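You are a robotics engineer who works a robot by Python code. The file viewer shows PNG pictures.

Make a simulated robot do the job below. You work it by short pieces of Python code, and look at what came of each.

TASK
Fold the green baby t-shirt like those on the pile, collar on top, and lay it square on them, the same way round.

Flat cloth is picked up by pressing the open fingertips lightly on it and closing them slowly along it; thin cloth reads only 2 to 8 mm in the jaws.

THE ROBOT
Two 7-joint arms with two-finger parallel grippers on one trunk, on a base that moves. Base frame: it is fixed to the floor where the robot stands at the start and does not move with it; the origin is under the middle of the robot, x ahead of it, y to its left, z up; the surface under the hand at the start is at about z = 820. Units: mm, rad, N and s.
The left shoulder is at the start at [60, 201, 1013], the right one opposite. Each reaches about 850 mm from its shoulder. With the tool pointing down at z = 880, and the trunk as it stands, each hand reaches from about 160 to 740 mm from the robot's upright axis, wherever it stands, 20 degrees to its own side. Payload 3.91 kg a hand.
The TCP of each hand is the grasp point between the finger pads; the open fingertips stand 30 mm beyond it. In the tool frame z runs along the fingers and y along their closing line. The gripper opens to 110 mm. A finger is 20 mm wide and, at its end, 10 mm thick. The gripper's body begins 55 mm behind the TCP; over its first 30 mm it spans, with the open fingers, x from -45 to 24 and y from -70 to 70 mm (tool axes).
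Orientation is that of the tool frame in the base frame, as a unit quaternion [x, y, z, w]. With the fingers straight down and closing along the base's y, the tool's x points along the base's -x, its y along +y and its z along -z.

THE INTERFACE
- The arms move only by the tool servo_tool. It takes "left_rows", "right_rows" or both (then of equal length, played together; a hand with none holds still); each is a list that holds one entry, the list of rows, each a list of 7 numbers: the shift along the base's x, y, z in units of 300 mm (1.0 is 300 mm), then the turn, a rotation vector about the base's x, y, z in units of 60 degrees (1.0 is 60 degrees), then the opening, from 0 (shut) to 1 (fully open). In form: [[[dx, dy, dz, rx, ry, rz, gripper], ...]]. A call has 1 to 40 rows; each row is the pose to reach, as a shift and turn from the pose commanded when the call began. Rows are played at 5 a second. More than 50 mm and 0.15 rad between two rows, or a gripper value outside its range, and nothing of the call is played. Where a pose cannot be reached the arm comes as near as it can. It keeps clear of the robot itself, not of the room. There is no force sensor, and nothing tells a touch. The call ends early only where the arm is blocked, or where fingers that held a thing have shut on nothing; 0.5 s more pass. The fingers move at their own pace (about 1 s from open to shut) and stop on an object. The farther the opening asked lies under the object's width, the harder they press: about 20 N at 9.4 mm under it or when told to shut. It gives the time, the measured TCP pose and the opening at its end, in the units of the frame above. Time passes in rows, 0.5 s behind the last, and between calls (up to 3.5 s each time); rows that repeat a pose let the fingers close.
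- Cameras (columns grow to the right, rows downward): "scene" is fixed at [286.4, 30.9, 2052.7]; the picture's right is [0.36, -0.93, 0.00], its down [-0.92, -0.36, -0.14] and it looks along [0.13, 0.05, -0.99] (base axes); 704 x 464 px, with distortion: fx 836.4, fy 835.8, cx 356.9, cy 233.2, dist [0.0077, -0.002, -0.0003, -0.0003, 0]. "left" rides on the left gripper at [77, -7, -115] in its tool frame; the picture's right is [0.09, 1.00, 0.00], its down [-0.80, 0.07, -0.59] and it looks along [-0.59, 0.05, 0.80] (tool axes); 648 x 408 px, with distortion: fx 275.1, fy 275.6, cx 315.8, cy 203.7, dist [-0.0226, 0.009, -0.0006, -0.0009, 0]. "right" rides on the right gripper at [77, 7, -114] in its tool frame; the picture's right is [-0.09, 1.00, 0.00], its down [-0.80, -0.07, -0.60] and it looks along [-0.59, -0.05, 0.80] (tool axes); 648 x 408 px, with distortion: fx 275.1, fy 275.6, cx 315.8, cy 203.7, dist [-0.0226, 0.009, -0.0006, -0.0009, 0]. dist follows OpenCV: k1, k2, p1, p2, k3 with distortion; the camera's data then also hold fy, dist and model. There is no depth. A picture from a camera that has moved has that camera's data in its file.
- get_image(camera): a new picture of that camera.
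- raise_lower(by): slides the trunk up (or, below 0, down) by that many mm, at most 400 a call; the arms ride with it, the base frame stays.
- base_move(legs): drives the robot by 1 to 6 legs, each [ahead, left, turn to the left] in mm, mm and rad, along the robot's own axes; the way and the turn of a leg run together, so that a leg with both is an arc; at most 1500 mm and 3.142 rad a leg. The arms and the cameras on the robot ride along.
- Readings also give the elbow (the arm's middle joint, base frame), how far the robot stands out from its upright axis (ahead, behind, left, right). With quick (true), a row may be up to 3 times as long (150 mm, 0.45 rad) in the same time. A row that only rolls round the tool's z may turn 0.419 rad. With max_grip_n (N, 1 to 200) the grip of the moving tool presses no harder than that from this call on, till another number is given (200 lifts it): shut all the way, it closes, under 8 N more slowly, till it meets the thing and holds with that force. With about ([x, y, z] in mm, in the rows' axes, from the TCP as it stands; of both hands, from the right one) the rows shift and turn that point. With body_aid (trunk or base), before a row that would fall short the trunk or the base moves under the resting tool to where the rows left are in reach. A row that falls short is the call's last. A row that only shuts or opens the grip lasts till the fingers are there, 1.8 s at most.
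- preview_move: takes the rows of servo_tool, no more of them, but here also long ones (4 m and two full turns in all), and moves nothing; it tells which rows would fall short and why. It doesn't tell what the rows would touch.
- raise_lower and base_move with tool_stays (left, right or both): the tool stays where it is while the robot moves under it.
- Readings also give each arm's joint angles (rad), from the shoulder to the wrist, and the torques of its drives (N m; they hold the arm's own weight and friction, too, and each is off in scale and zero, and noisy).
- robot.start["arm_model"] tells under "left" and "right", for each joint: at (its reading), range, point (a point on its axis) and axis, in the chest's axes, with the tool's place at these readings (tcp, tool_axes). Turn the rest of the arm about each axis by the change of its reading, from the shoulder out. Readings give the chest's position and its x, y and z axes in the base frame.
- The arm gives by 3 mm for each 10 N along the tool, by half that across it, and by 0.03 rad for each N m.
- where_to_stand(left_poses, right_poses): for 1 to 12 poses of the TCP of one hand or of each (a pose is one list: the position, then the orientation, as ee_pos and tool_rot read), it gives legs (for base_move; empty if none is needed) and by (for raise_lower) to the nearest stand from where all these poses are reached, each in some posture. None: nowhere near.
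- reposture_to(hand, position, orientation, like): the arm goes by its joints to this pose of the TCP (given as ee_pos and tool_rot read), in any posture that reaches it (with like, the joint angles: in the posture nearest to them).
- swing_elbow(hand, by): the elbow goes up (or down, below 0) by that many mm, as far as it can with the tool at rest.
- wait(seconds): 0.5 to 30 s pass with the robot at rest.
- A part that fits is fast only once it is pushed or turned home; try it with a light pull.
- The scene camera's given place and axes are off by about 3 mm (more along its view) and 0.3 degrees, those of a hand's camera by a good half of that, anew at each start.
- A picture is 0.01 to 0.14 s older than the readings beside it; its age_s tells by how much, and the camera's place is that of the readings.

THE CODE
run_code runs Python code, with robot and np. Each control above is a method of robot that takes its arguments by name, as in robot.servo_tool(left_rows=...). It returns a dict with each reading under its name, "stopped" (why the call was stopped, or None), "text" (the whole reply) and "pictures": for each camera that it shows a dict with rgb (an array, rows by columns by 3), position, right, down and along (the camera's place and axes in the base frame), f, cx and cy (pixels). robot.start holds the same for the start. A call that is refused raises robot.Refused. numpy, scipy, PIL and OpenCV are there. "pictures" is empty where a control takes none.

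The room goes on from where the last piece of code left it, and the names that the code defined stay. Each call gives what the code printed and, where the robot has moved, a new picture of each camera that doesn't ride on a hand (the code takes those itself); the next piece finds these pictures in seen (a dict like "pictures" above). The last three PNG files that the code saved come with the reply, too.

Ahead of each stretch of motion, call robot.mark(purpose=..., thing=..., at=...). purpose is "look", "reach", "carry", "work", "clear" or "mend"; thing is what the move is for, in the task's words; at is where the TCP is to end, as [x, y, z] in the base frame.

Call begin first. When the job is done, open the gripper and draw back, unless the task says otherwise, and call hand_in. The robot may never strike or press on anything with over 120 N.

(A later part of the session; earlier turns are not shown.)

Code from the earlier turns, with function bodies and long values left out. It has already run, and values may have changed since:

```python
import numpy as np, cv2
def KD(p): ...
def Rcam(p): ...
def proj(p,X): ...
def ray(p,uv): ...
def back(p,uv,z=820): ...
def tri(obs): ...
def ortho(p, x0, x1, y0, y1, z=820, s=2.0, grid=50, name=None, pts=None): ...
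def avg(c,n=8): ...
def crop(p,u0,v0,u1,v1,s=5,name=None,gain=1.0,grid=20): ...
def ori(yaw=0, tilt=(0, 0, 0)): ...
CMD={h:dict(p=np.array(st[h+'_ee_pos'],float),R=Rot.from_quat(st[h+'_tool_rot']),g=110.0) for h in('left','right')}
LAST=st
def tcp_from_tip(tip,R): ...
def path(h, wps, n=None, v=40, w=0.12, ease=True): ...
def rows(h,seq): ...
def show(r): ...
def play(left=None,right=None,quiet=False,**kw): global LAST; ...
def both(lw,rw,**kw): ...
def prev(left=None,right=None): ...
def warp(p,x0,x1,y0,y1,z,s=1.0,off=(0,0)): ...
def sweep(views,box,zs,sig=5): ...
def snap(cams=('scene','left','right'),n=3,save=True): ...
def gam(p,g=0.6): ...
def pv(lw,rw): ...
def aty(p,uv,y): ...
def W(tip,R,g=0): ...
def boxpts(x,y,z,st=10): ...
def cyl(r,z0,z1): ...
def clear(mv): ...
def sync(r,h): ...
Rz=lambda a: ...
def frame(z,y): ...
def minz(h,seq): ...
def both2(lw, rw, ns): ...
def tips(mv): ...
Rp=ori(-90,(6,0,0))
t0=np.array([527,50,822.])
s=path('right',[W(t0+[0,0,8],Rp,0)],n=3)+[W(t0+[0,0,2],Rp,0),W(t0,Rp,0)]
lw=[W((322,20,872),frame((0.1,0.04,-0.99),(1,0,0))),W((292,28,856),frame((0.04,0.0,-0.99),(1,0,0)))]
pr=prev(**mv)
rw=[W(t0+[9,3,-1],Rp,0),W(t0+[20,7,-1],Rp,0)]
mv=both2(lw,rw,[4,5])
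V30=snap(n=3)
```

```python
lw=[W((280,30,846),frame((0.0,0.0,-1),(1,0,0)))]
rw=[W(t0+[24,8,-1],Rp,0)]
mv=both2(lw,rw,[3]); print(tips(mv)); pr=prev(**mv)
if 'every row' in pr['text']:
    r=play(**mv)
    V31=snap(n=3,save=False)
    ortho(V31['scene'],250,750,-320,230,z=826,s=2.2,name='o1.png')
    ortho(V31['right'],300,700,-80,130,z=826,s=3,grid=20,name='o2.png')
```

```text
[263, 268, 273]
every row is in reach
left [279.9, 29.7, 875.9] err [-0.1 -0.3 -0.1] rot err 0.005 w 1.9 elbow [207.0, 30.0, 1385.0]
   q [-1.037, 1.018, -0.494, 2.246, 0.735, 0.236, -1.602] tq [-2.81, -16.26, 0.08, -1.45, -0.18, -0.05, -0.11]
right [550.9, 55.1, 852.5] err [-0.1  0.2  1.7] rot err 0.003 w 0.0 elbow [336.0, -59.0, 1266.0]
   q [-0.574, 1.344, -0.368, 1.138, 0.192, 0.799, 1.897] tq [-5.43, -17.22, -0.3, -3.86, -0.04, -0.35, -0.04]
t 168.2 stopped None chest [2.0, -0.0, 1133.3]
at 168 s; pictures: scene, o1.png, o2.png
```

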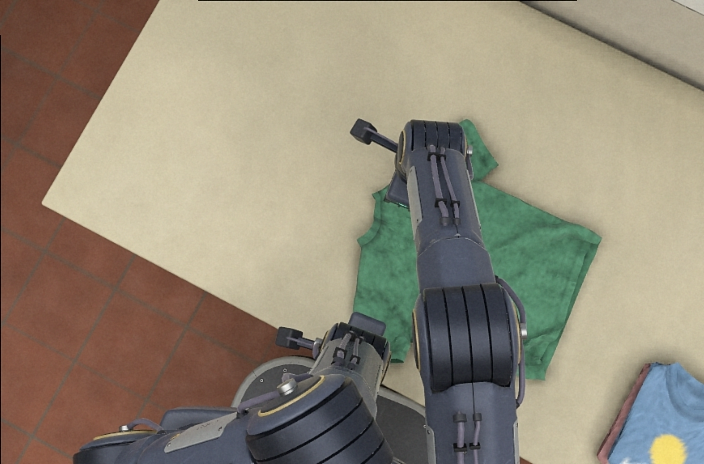

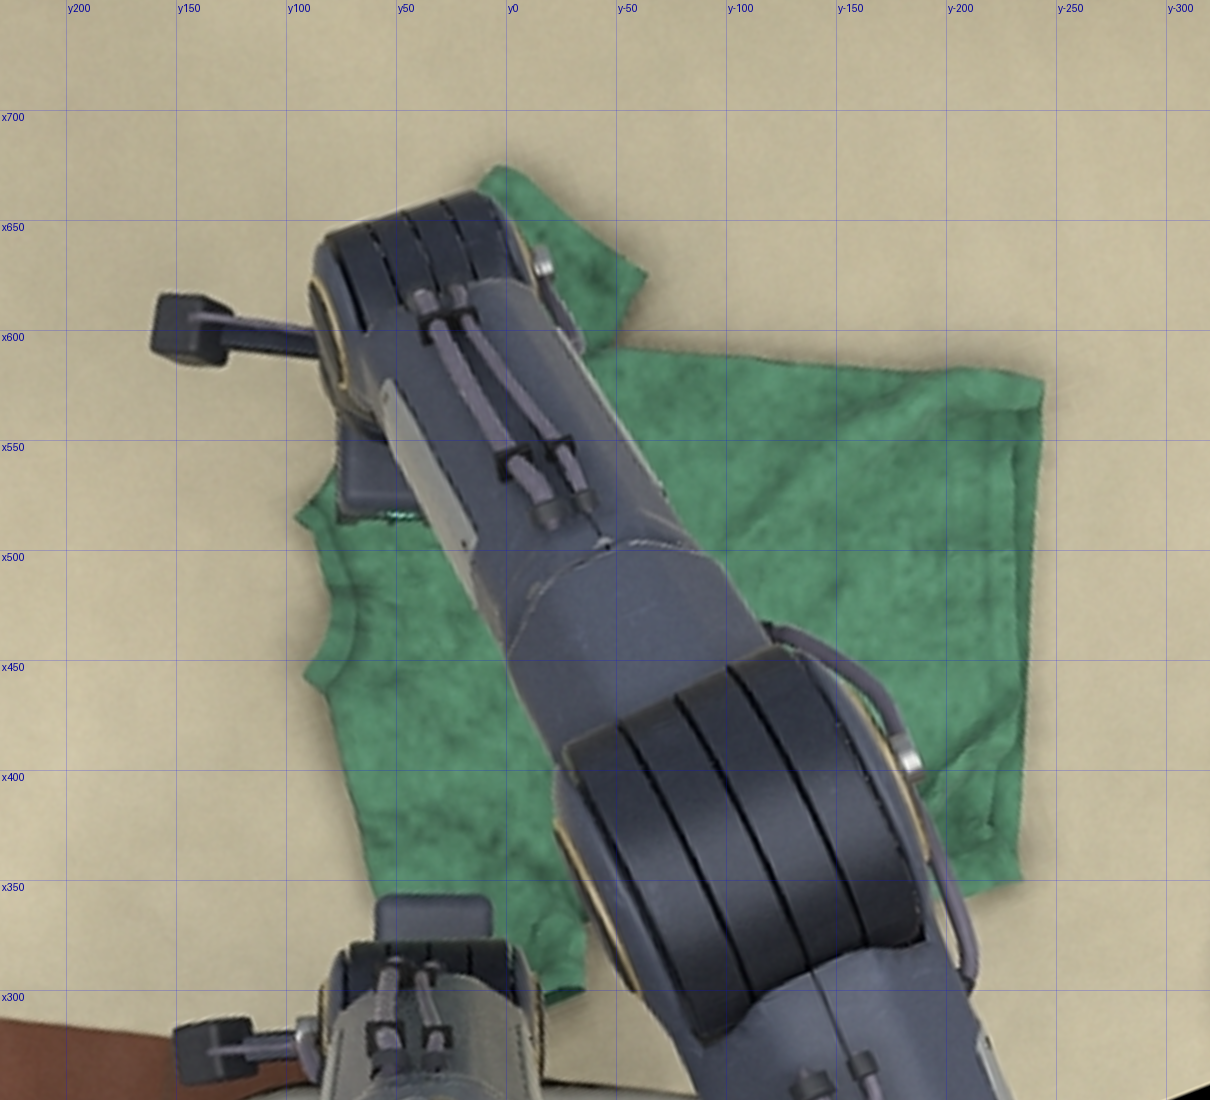

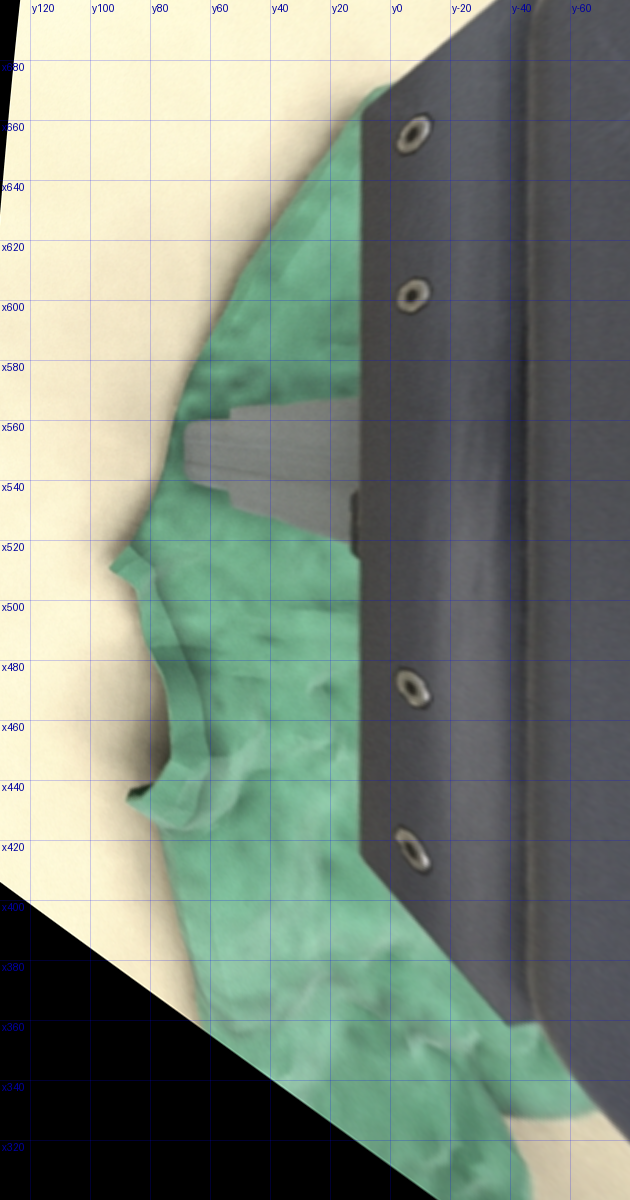

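```python
s=path('right',[W((549,52,850),Rp,0),W((470,-110,890),ori(-92,(5,0,0)),20),W((352,-222,872),ori(-94,(0,-5,0)),36)],v=40)
print(clear(dict(left=[(CMD['left']['p'],CMD['left']['R'],0)]*len(s),right=s))); pr=prev(right=s)
if 'every row' in pr['text']:
    robot.mark(purpose='reach',thing='near hem corner of the green t-shirt',at=[352,-218,852])
    r=play(right=s)
    V32=snap(n=4,save=False)
    ortho(V32['scene'],250,750,-320,230,z=824,s=2.2,name='o1.png')
    ortho(gam(V32['right'],0.9),290,450,-290,-130,z=824,s=6,grid=10,name='o2.png')
```

```text
[129, 126, 117, 103, 87, 85, 95, 93, 84, 84, 91, 93]
every row is in reach
left [279.9, 29.8, 876.2] err [-0.1 -0.2  0.2] rot err 0.005 w 1.9 elbow [207.0, 30.0, 1385.0]
   q [-1.035, 1.016, -0.496, 2.248, 0.733, 0.234, -1.604] tq [-2.51, -16.48, 0.1, -1.21, -0.24, -0.04, -0.13]
right [349.0, -222.5, 902.3] err [-0.4 -0.5  0.4] rot err 0.003 w 37.0 elbow [254.0, -216.0, 1410.0]
   q [-0.396, 0.67, -0.583, 2.285, 0.044, 0.155, 1.522] tq [-4.33, -9.2, -0.17, -1.32, -0.02, 0.0, -0.01]
t 171.2 stopped None chest [1.8, -0.7, 1133.3]
at 171 s; pictures: scene, o1.png, o2.png
```

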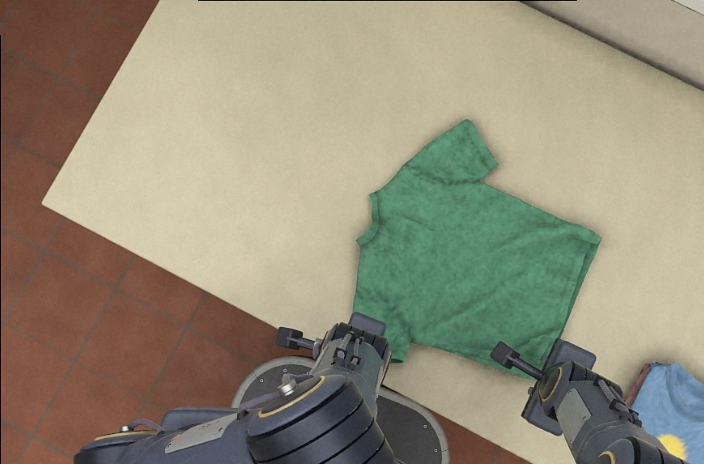

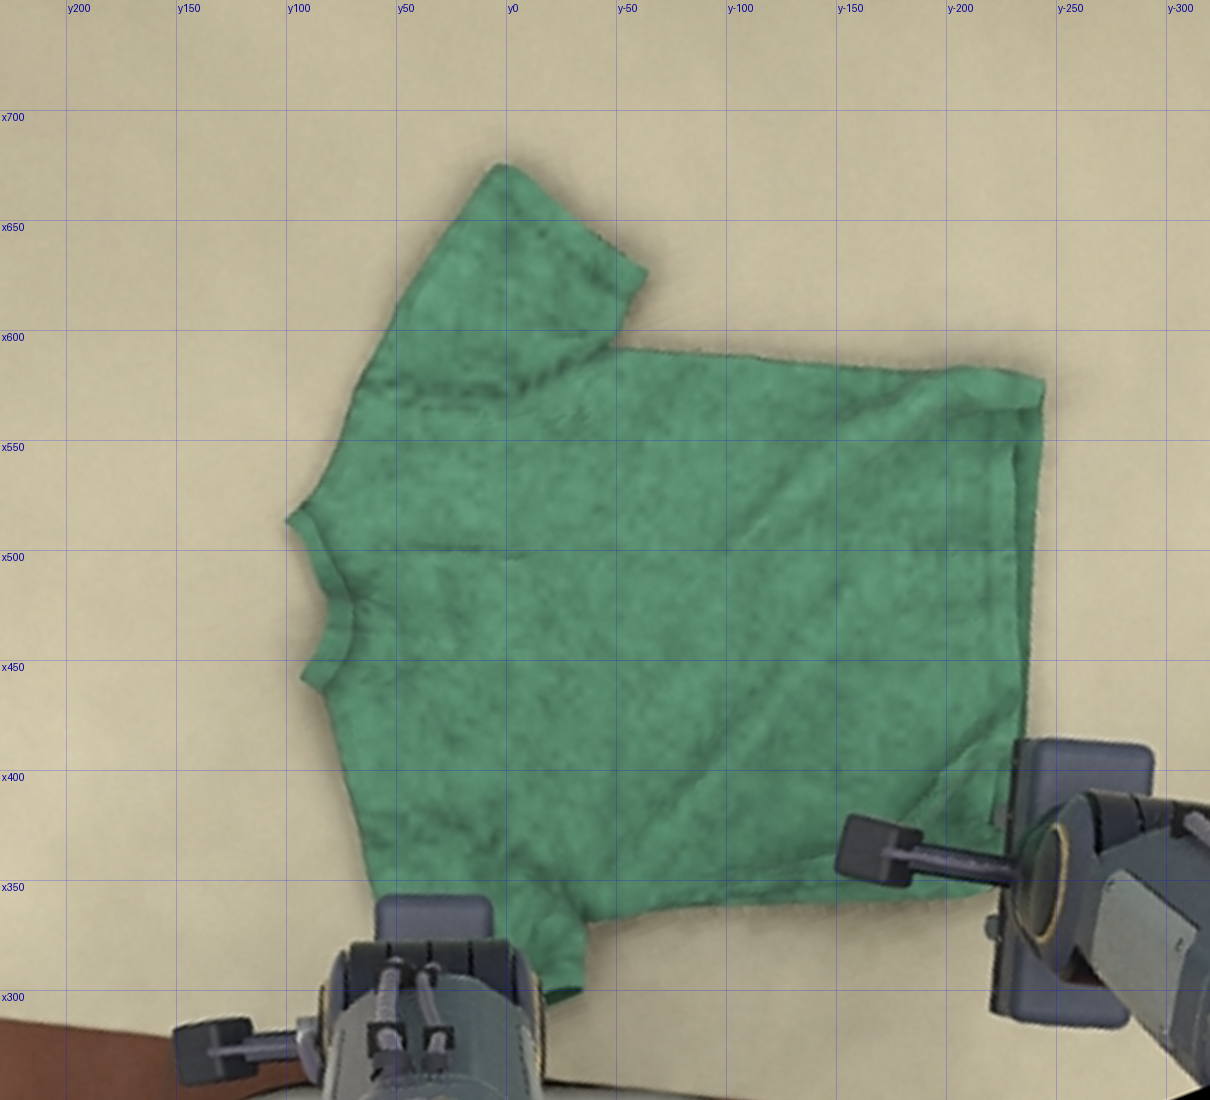

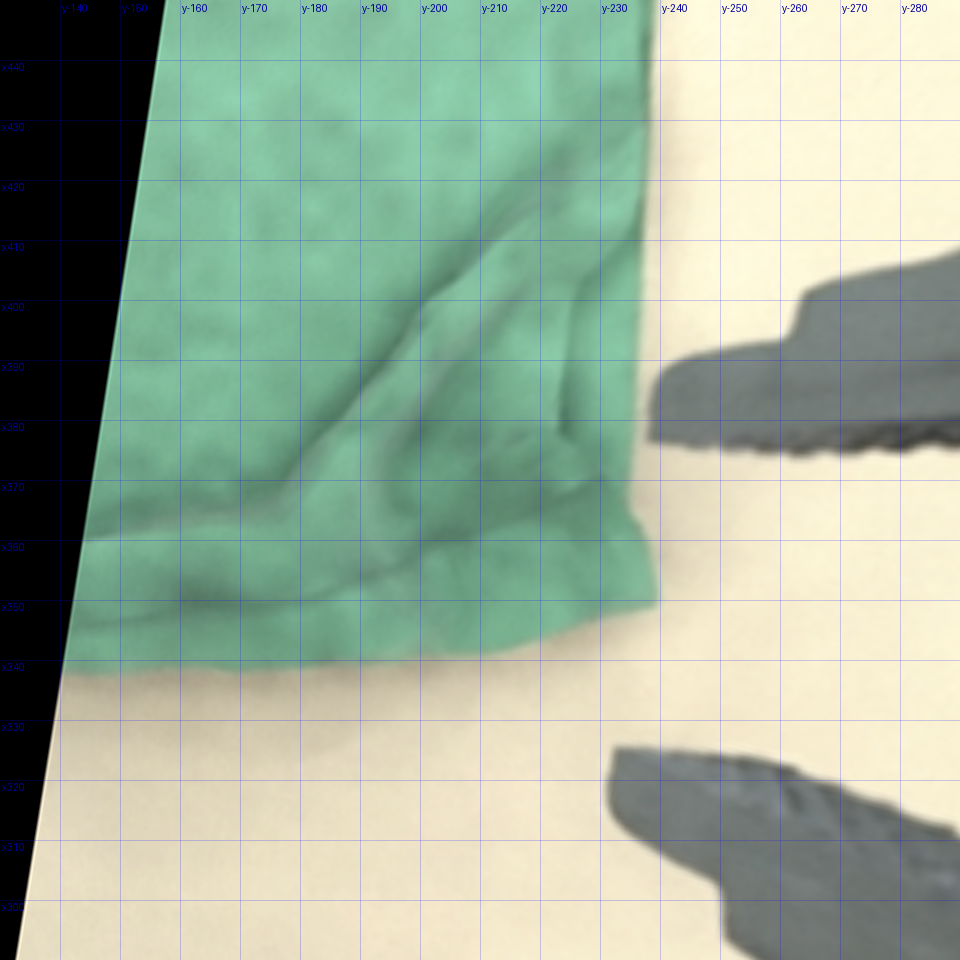

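```python
def edge_pinch(inner,d,R,w=32,z=822.0,steps=(26,20,14,8,3,0,0),share=0.25):
    # inner: xy of the pad on the cloth; d: unit xy from inner pad to outer pad. The outer finger does most of the travel.
    inner=np.array(inner,float); d=np.array(d,float); d/=np.linalg.norm(d); yt=R.apply([0,1,0]); 
    if yt[:2]@d<0: yt=-yt
    def tip(g):
        p=np.r_[inner+d*share*(w-g),z]; return p+yt*g/2
    return tip(w),[W(tip(g),R,g) for g in steps]
Rr=ori(-93,(0,-4,0))
T0,cl=edge_pinch((371,-221),(-1,0.05),Rr,w=36,z=822.3,steps=(30,24,18,12,6,0,0),share=0.15)
s=path('right',[W(T0+[0,0,8],Rr,36)],n=2)+[W(T0+[0,0,2],Rr,36),W(T0,Rr,36)]+cl
robot.mark(purpose='reach',thing='near hem corner of the green t-shirt',at=cl[-1][0].tolist())
r=play(right=s)
V33=snap(('right',),n=2,save=False)
crop(gam(V33['right'],0.9),160,0,460,230,4,'c1.png',1.4,grid=10)
```

```text
left [279.9, 29.8, 876.2] err [-0.1 -0.2  0.2] rot err 0.005 w 1.9 elbow [207.0, 30.0, 1385.0]
   q [-1.035, 1.016, -0.496, 2.248, 0.733, 0.234, -1.604] tq [-2.43, -16.55, 0.21, -1.27, -0.23, -0.04, -0.16]
right [363.6, -221.0, 852.6] err [ 0.1 -0.3  0.4] rot err 0.002 w 2.6 elbow [304.0, -218.0, 1367.0]
   q [-0.258, 0.843, -0.475, 2.19, 0.065, 0.073, 1.492] tq [-4.96, -11.31, -0.01, -0.64, 0.03, -0.15, 0.01]
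t 174.0 stopped None chest [1.9, -0.7, 1133.3]
at 174 s; pictures: scene, c1.png
```

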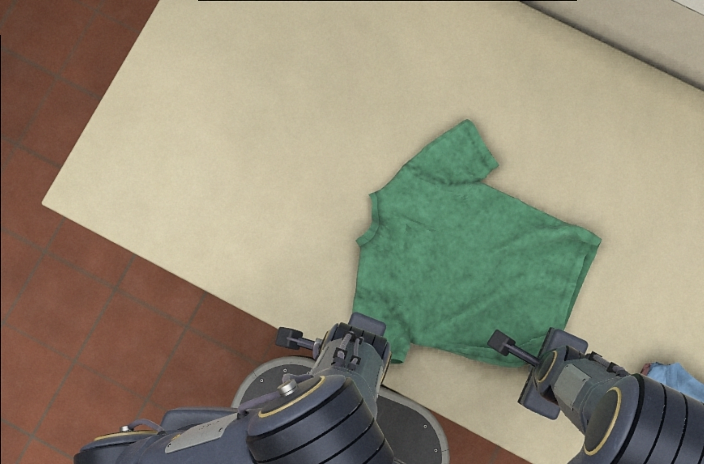

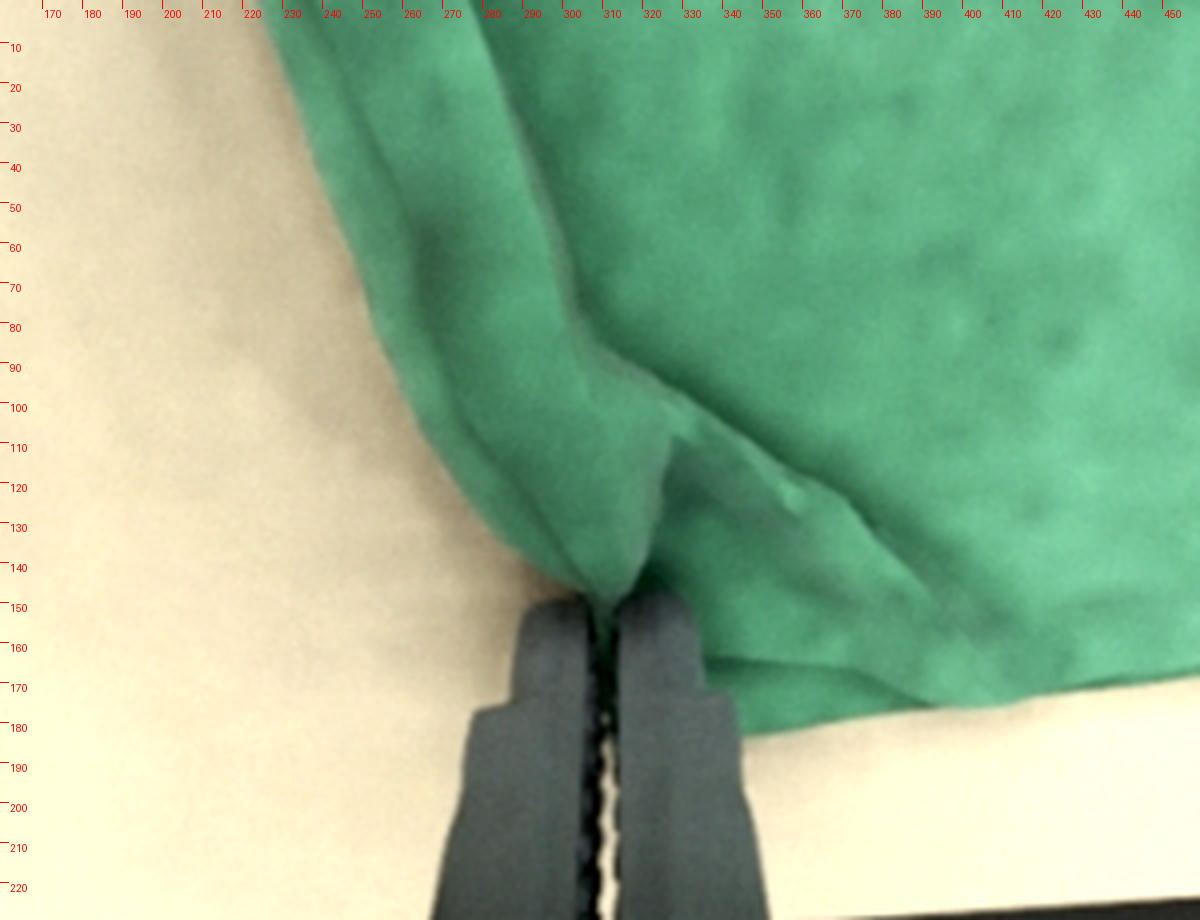

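```python
def leanY(a,yaw=-90,ax=0): return ori(yaw,(ax,a,0))
lw=[W((305,26,885),leanY(0)),W((350,21,915),leanY(3)),W((400,17,923),leanY(10)),W((460,13,900),leanY(20)),W((503,10,848),leanY(28))]
rw=[W((370,-221,833),leanY(0,-93)),W((379,-221,842),leanY(8,-93)),W((389,-222,845),leanY(18,-93)),W((401,-222,842),leanY(30,-93)),W((410,-223,835),leanY(40,-93))]
mv=both2(lw,rw,[3,3,3,4,4]); print(tips(mv),clear(mv),minz('left',mv['left']),minz('right',mv['right'])); pr=prev(**mv)
if 'every row' in pr['text']:
    robot.mark(purpose='work',thing='green t-shirt (fold the near side in)',at=lw[-1][0].tolist())
    r=play(**mv)
    V34=snap(n=3)
    ortho(V34['scene'],250,750,-320,230,z=826,s=2.2,name='o1.png')
```

```text
[264, 262, 260, 258, 256, 254, 252, 252, 251, 250, 250, 249, 249, 249, 249, 250, 251] [99, 97, 96, 94, 93, 91, 90, 89, 88, 87, 86, 85, 84, 83, 83, 82, 82] 890 854
every row is in reach
left [516.3, 9.7, 874.7] err [-0.8 -0.3  0.2] rot err 0.005 w 1.9 elbow [349.0, 51.0, 1225.0]
   q [-0.538, 1.468, -0.663, 0.895, 0.478, 1.484, -1.442] tq [-6.24, -28.89, -0.48, -4.3, -0.12, 0.45, -0.21]
right [428.7, -223.2, 858.5] err [-0.6 -0.2  0.5] rot err 0.002 w 2.6 elbow [370.0, -200.0, 1267.0]
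   q [-0.15, 1.192, -0.454, 1.335, 0.038, 1.335, 1.55] tq [-6.09, -16.35, -0.26, -3.05, -0.04, 0.82, -0.08]
t 177.9 stopped None chest [3.2, -0.7, 1133.2]
at 178 s; pictures: scene, left.png, right.png, o1.png
```

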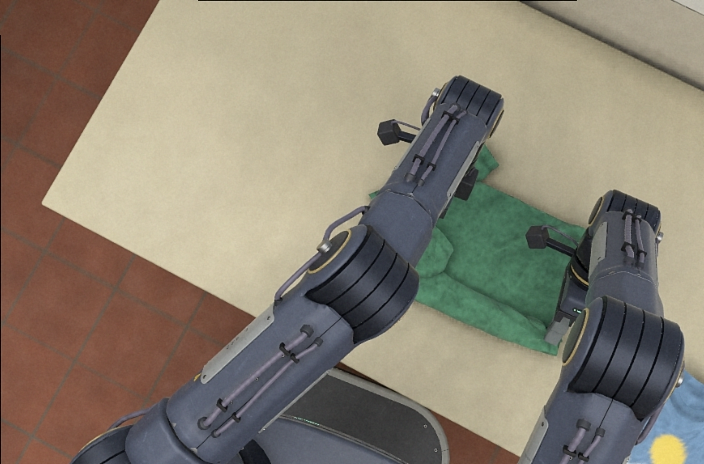

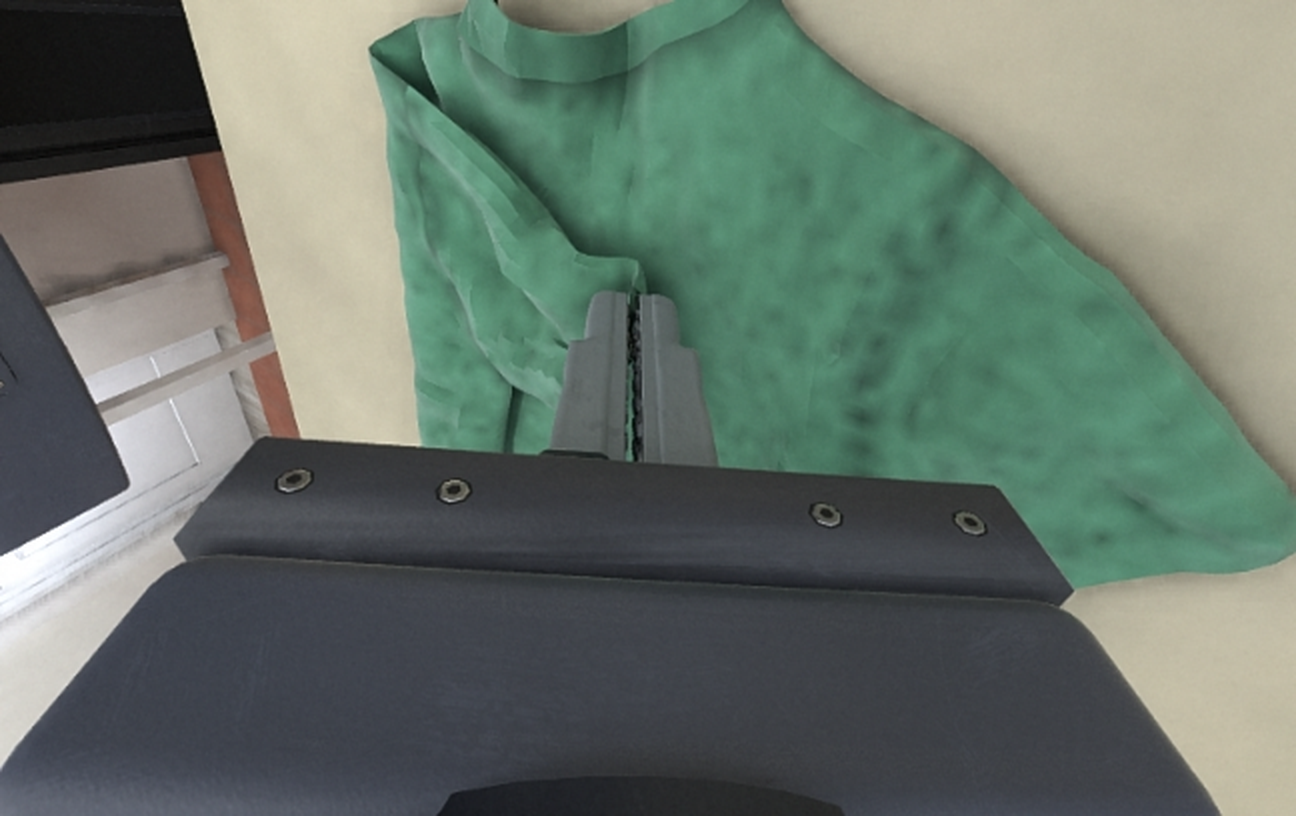

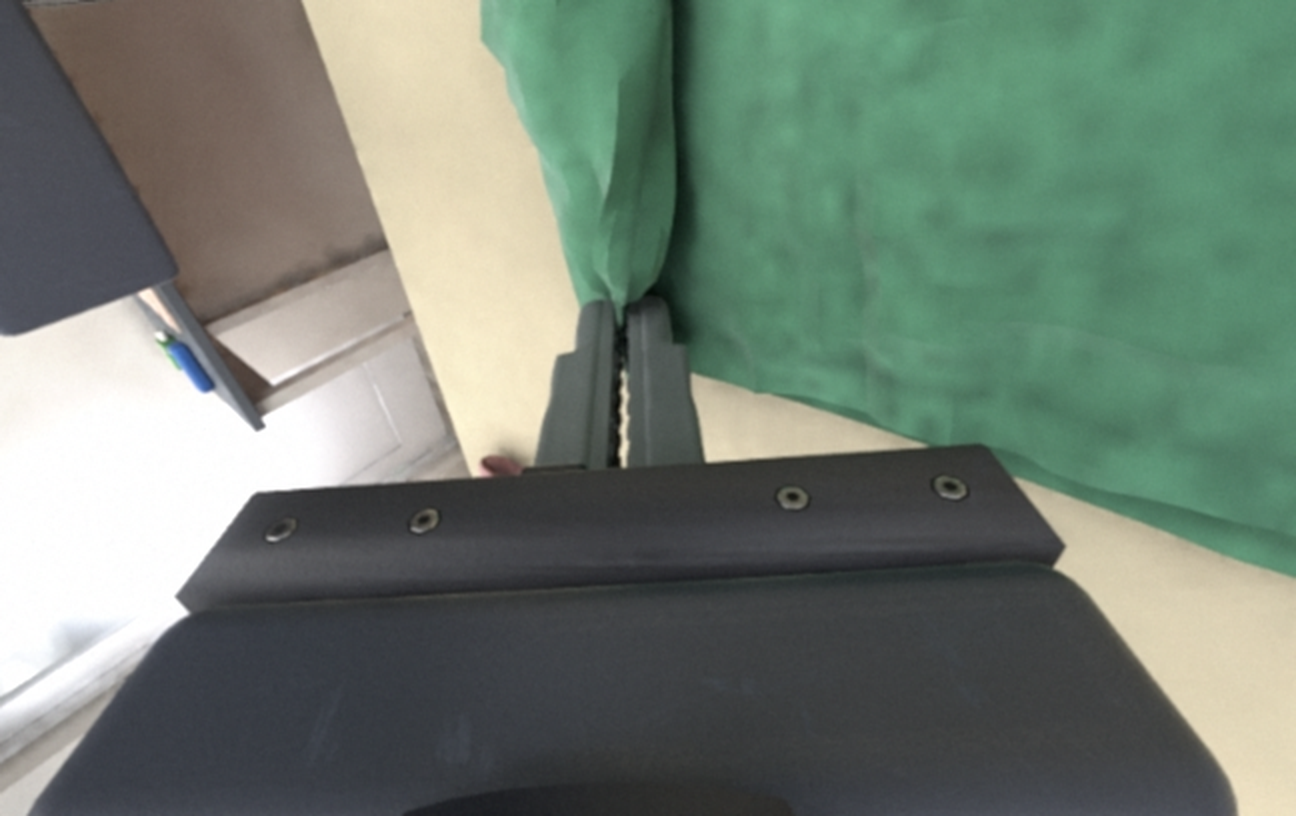

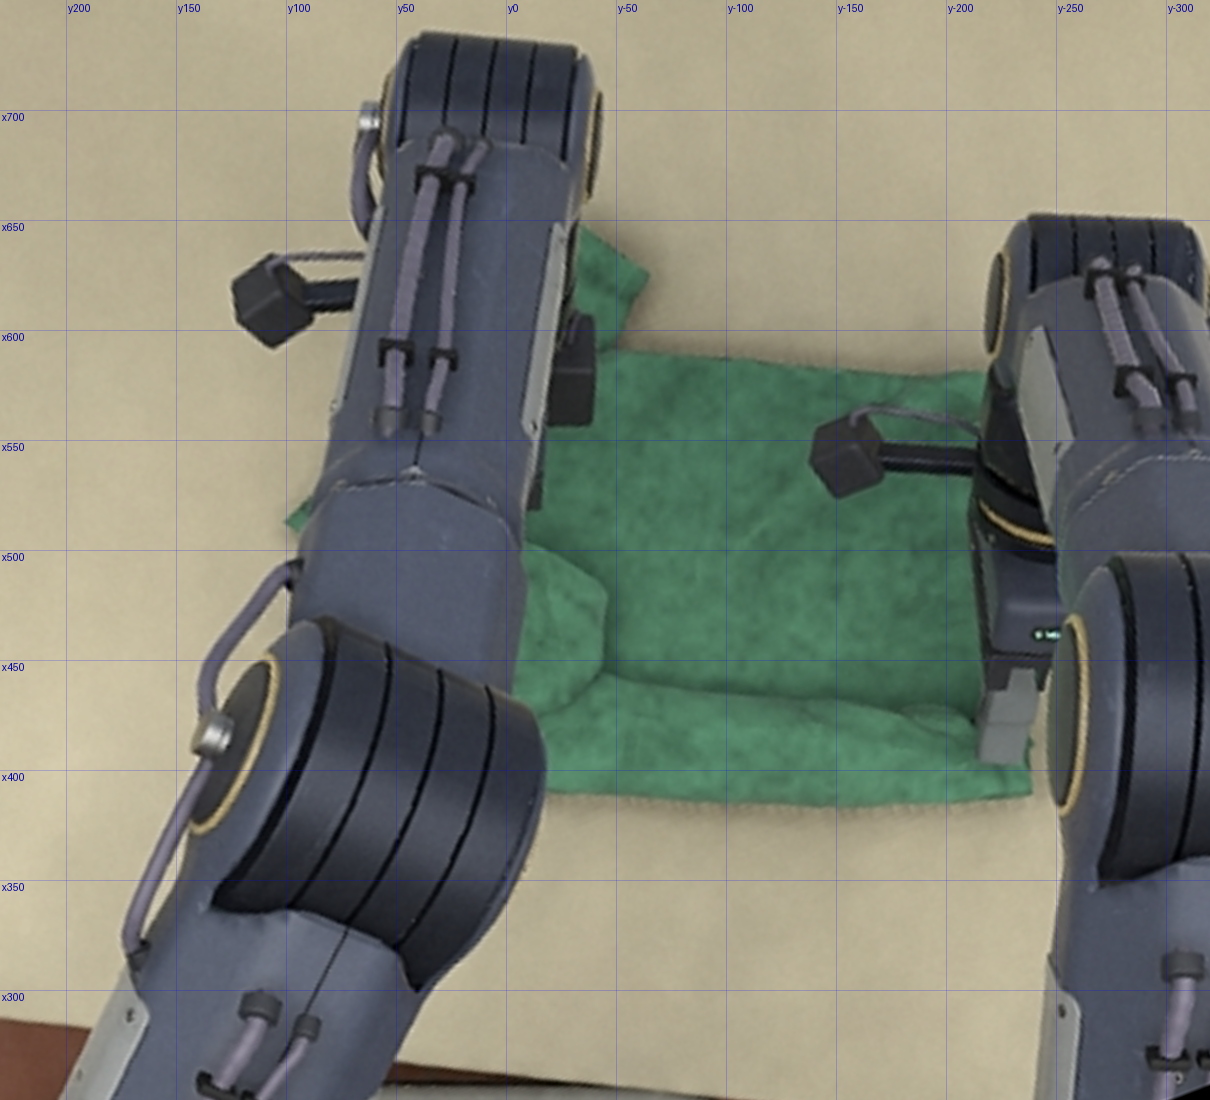

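```python
import inspect
V35=snap(save=True)
ortho(V35['scene'],230,760,-380,220,z=825,s=1.8,name='o.png')
print(LAST['text'])
```

```text
time: 177.9
left_ee_pos: [516.3, 9.7, 874.7]
left_tool_rot: [0.687, 0.686, -0.17, -0.169]
left_gripper_width: 1.9
left_joint angles: [-0.538, 1.468, -0.663, 0.895, 0.478, 1.484, -1.442]
left_joint torques: [-6.24, -28.89, -0.48, -4.3, -0.12, 0.45, -0.21]
left_elbow: [349.0, 51.0, 1225.0]
right_ee_pos: [428.7, -223.2, 858.5]
right_tool_rot: [0.682, 0.647, -0.247, -0.235]
right_gripper_width: 2.6
right_joint angles: [-0.15, 1.192, -0.454, 1.335, 0.038, 1.335, 1.55]
right_joint torques: [-6.09, -16.35, -0.26, -3.05, -0.04, 0.82, -0.08]
right_elbow: [370.0, -200.0, 1267.0]
left joints allow a turn about the tool's z of: [1.92, -4.712]
right joints allow a turn about the tool's z of: [1.745, -5.236]
trunk travel left (down, up): [-578.0, 12.0]
robot x, y, heading: [-1.4, -0.8, -0.001]
stands out: [670.0, 290.0, 300.0, 290.0]
chest position: [3.2, -0.7, 1133.2]
chest axes: [[1.0, 0.0, -0.0028], [0.0, 1.0, 0.0007], [0.0028, -0.0007, 1.0]]
at 178 s; pictures: left.png, right.png, o.png
```

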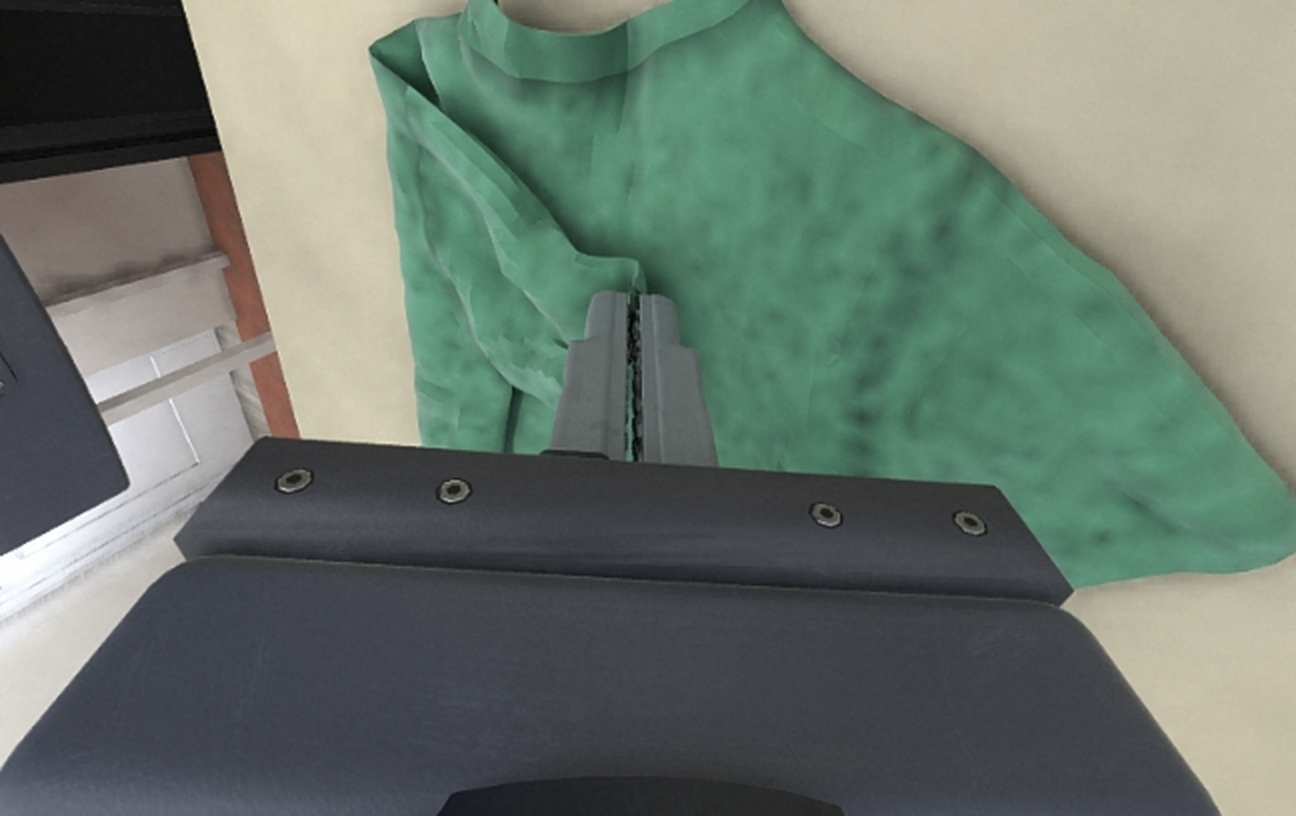

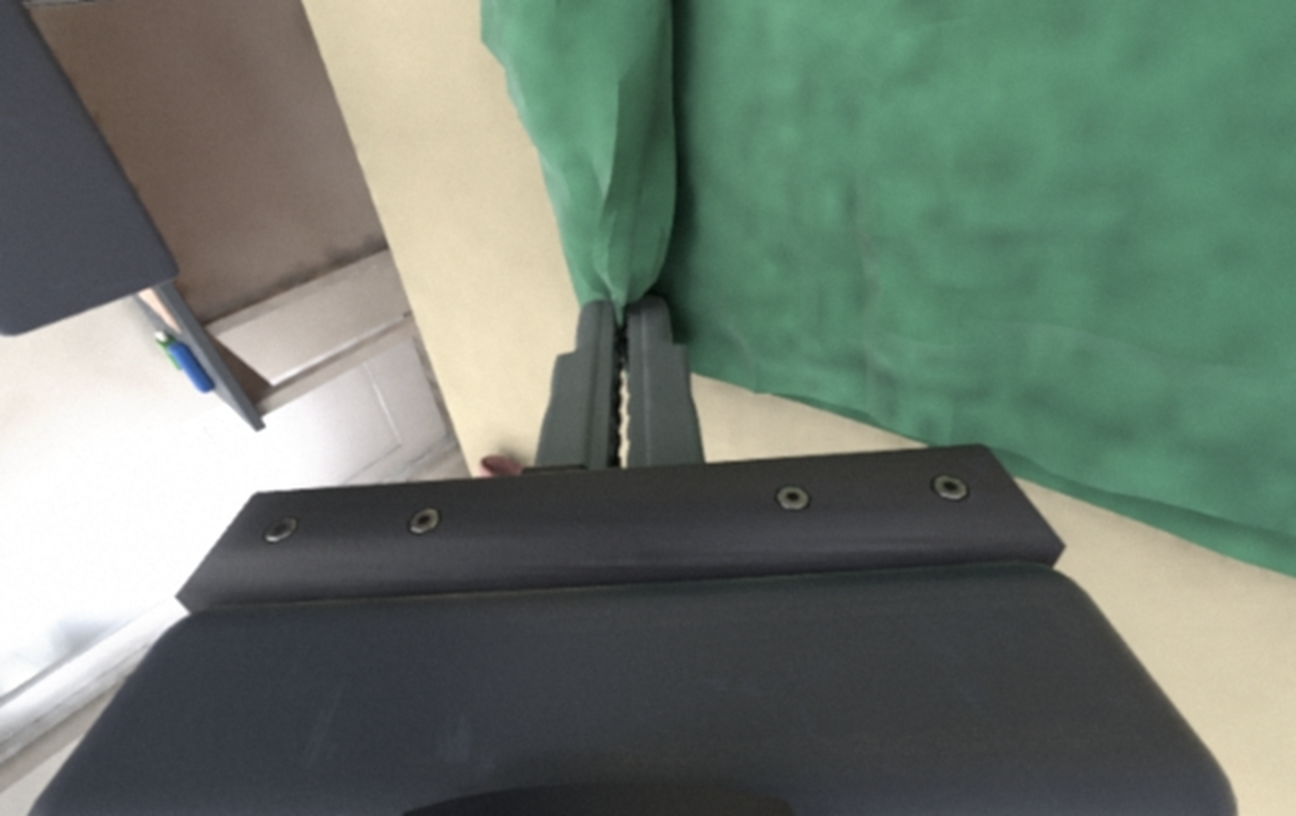

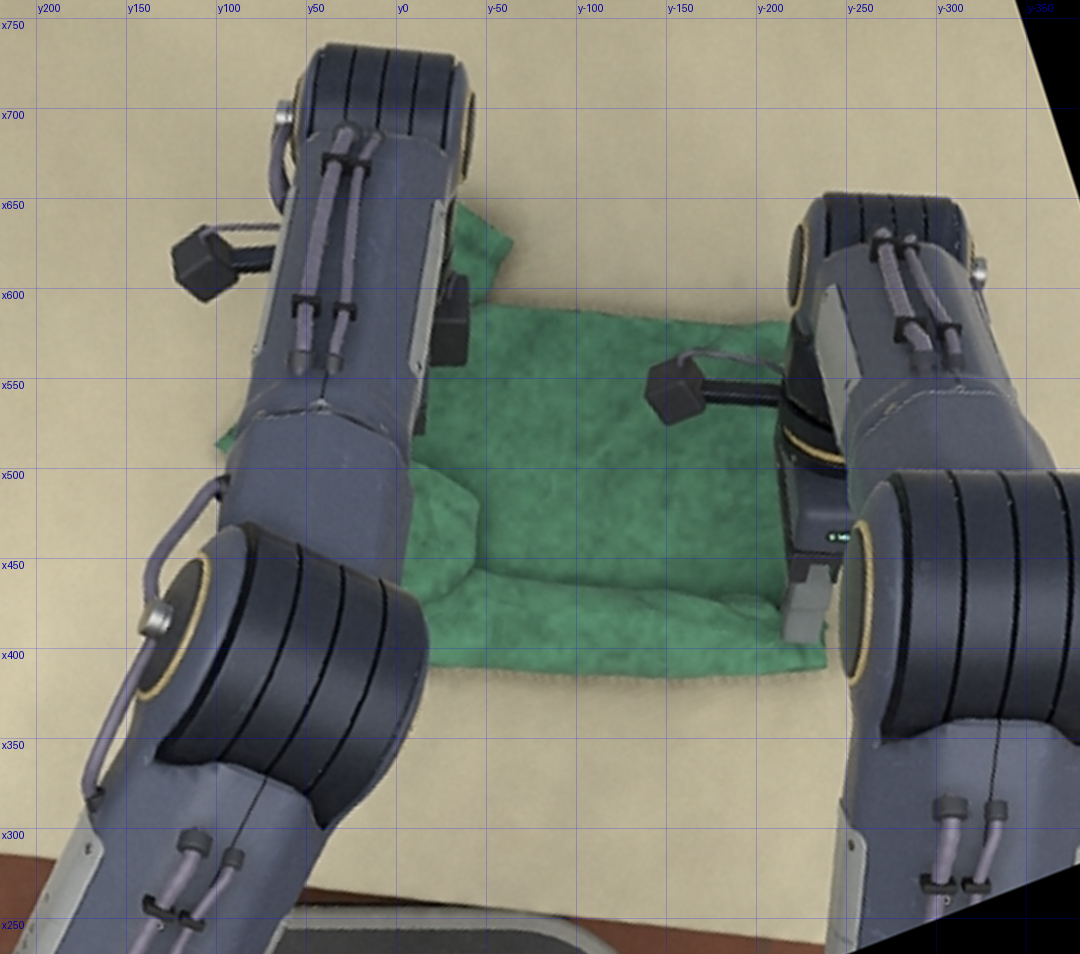

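```python
ortho(V35['left'],360,720,-120,140,z=824,s=3,name='o1.png')
ortho(V35['right'],360,640,-300,-80,z=824,s=3,name='o2.png')
ortho(V32['scene'],300,720,-300,140,z=824,s=2.4,name='o3.png')
```

```text
at 178 s; pictures: o1.png, o2.png, o3.png
```

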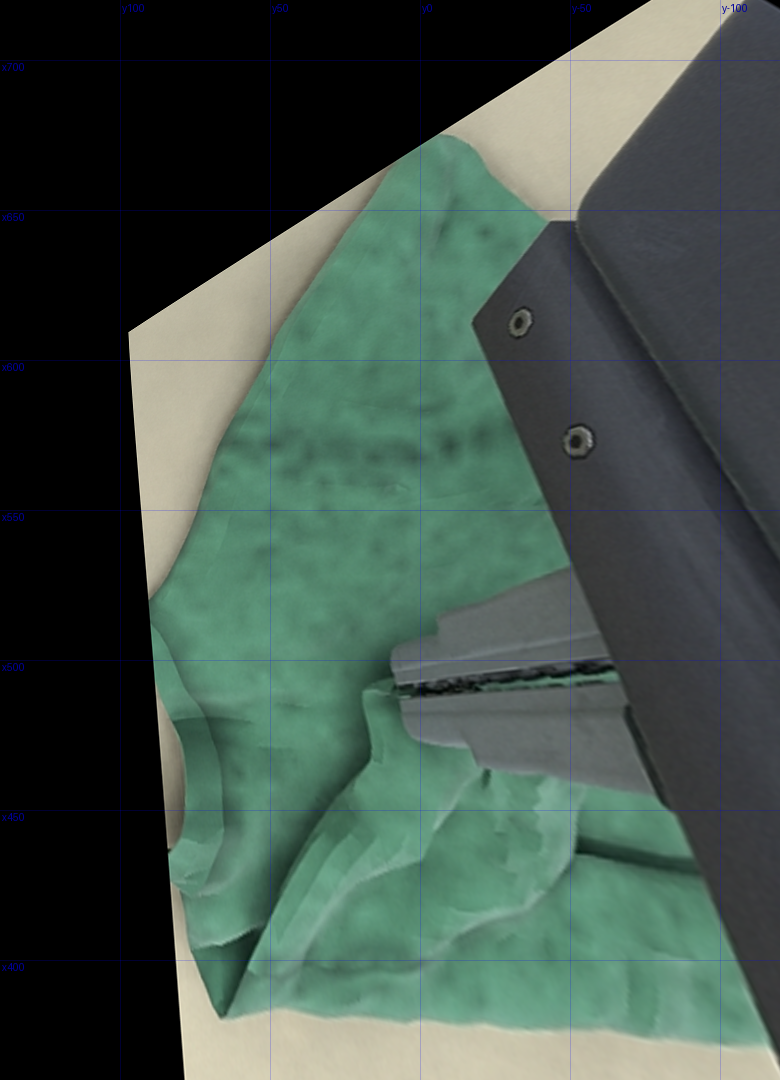

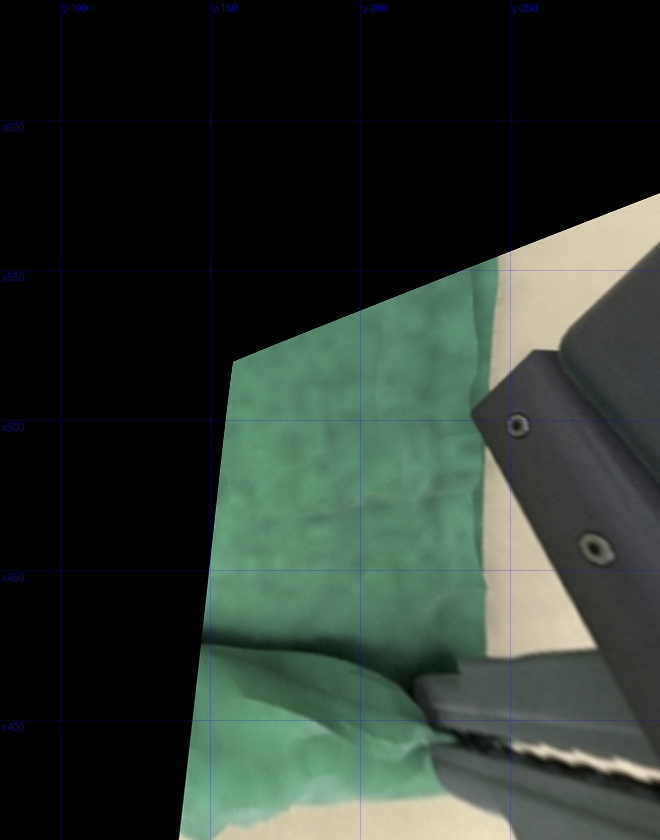

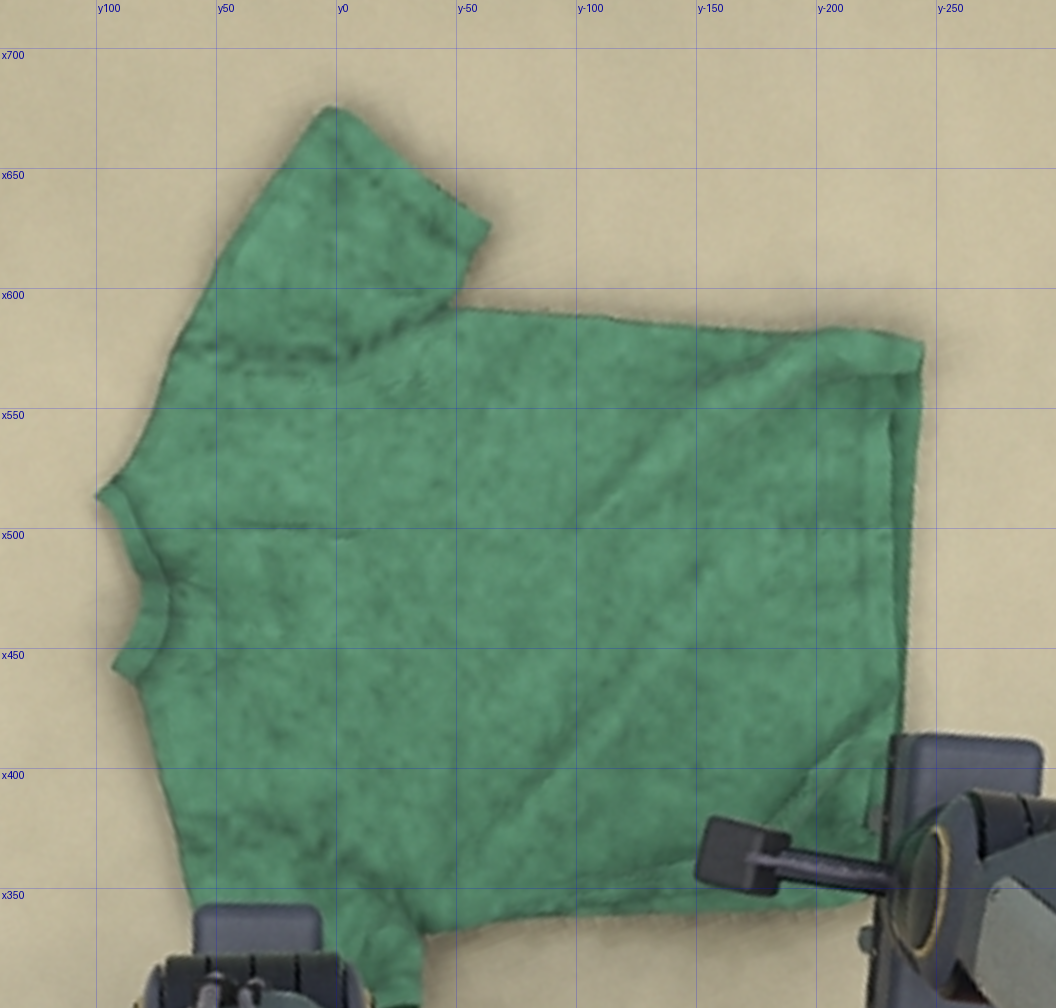

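```python
RL=leanY(28); RR0=leanY(40,-93); RR1=leanY(46,-93)
def upper(R):
    y=R.apply([0,1,0]); return y if y[2]>0 else -y
tl=np.array([504,10,837.]); tr=np.array([414,-223,833.5])
mv1=both2([W(tl,RL,0)],[W(tr,RR1,0)],[3])
g=16
tl2=tl+upper(RL)*(g/2-1); tr2=tr+upper(RR1)*(g/2-1)
zl=RL.apply([0,0,1]); zr=RR1.apply([0,0,1])
RLf=leanY(4,-90); RRf=leanY(4,-93)
oL,cL=edge_pinch((655,-2),(1,0),RLf,w=36,z=822.3,share=0.15)
oR,cR=edge_pinch((563,-226),(1,-0.05),RRf,w=36,z=822.3,share=0.15)
print(oL,oR)
pv([W(tl,RL,0),W(tl2-zl*35,RL,g),W(oL+[0,0,30],RLf,36),W(oL,RLf,36),W((545,0,930),leanY(-12),0),W((435,-5,845),leanY(-28),0)],
   [W(tr,RR1,0),W(tr2-zr*35,RR1,g),W(oR+[0,0,30],RRf,36),W(oR,RRf,36),W((535,-226,850),leanY(-18,-93),0),W((512,-226,835),leanY(-44,-93),0)])
```

```text
[672.9561529   -2.         821.04438347] [ 580.93154462 -226.94204721  821.04610425]
left hand would fall short: row 3, 4 (row 3: joint 4 at its end (1 is at the shoulder); short by 22.0 mm and 0.052 rad; another posture of the arm reaches the last pose; with body_aid the robot looks for a place from which the rows are in reach)
at 178 s; pictures: scene
```

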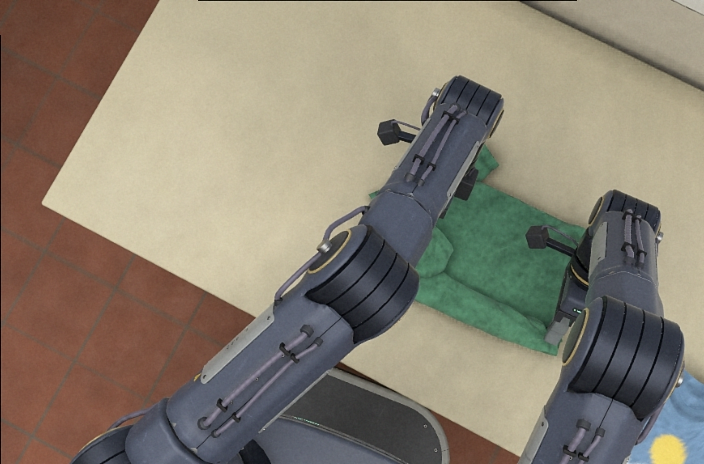

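```python
am=robot.start['arm_model']
print({k:(v if k!='joints' else None) for k,v in am['left'].items()} if isinstance(am['left'],dict) else am['left'])
print(am['left'])
def pvs(lw,rw,b=(0,0)):
    sh=np.array([-b[0],-b[1],0.])
    seqs={'left':[(np.array(p,float)+sh,R,g) for p,R,g in lw],'right':[(np.array(p,float)+sh,R,g) for p,R,g in rw]}
    r=robot.preview_move(**{h+'_rows':rows(h,s) for h,s in seqs.items()}); return r['text']
for by in (-80,-130,-180):
    print(by,pvs([W(oL+[0,0,30],RLf,36),W(oL,RLf,36),W((545,0,930),leanY(-12),0),W((435,-5,845),leanY(-28),0)],
   [W(oR+[0,0,30],RRf,36),W(oR,RRf,36),W((535,-226,850),leanY(-18,-93),0),W((512,-226,835),leanY(-44,-93),0)],(0,by)))
```

```text
{'at': [-0.14539, 0.24557, -0.03124, 1.24896, -0.34278, 1.68145, 0.08238], 'range': [[-2.25147, 2.25147], [-1.46608, 2.05949], [-2.56563, 2.56563], [0.03491, 2.6529], [-2.86234, 2.86234], [-2.00713, 2.00713], [-3.00197, 3.00197]], 'point': [[58.7, 145.9, -150.8], [58.5, 201.1, 0.4], [82.7, 231.4, 94.0], [139.4, 302.2, 312.6], [238.2, 294.0, 323.8], [448.3, 276.6, 347.7], [448.5, 276.6, 277.7]], 'axis': [[-0.0014, 0.3426, 0.9395], [0.1455, 0.9296, -0.3387], [-0.2392, -0.2992, -0.9237], [0.1154, 0.9358, -0.333], [-0.9903, 0.0821, -0.1125], [0.0825, 0.9966, 0.0011], [-0.0021, -0.0009, 1.0]], 'slides': [False, False, False, False, False, False, False], 'tcp': [448.8, 276.7, 142.7], 'tool_axes': [[-1.0, 0.0002, -0.0021], [0.0002, 1.0, 0.0009], [0.0021, 0.0009, -1.0]]}
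{'at': [-0.14539, 0.24557, -0.03124, 1.24896, -0.34278, 1.68145, 0.08238], 'range': [[-2.25147, 2.25147], [-1.46608, 2.05949], [-2.56563, 2.56563], [0.03491, 2.6529], [-2.86234, 2.86234], [-2.00713, 2.00713], [-3.00197, 3.00197]], 'point': [[58.7, 145.9, -150.8], [58.5, 201.1, 0.4], [82.7, 231.4, 94.0], [139.4, 302.2, 312.6], [238.2, 294.0, 323.8], [448.3, 276.6, 347.7], [448.5, 276.6, 277.7]], 'axis': [[-0.0014, 0.3426, 0.9395], [0.1455, 0.9296, -0.3387], [-0.2392, -0.2992, -0.9237], [0.1154, 0.9358, -0.333], [-0.9903, 0.0821, -0.1125], [0.0825, 0.9966, 0.0011], [-0.0021, -0.0009, 1.0]], 'slides': [False, False, False, False, False, False, False], 'tcp': [448.8, 276.7, 142.7], 'tool_axes': [[-1.0, 0.0002, -0.0021], [0.0002, 1.0, 0.0009], [0.0021, 0.0009, -1.0]]}
-80 every row is in reach
-130 every row is in reach
-180 every row is in reach
at 178 s; pictures: scene
```

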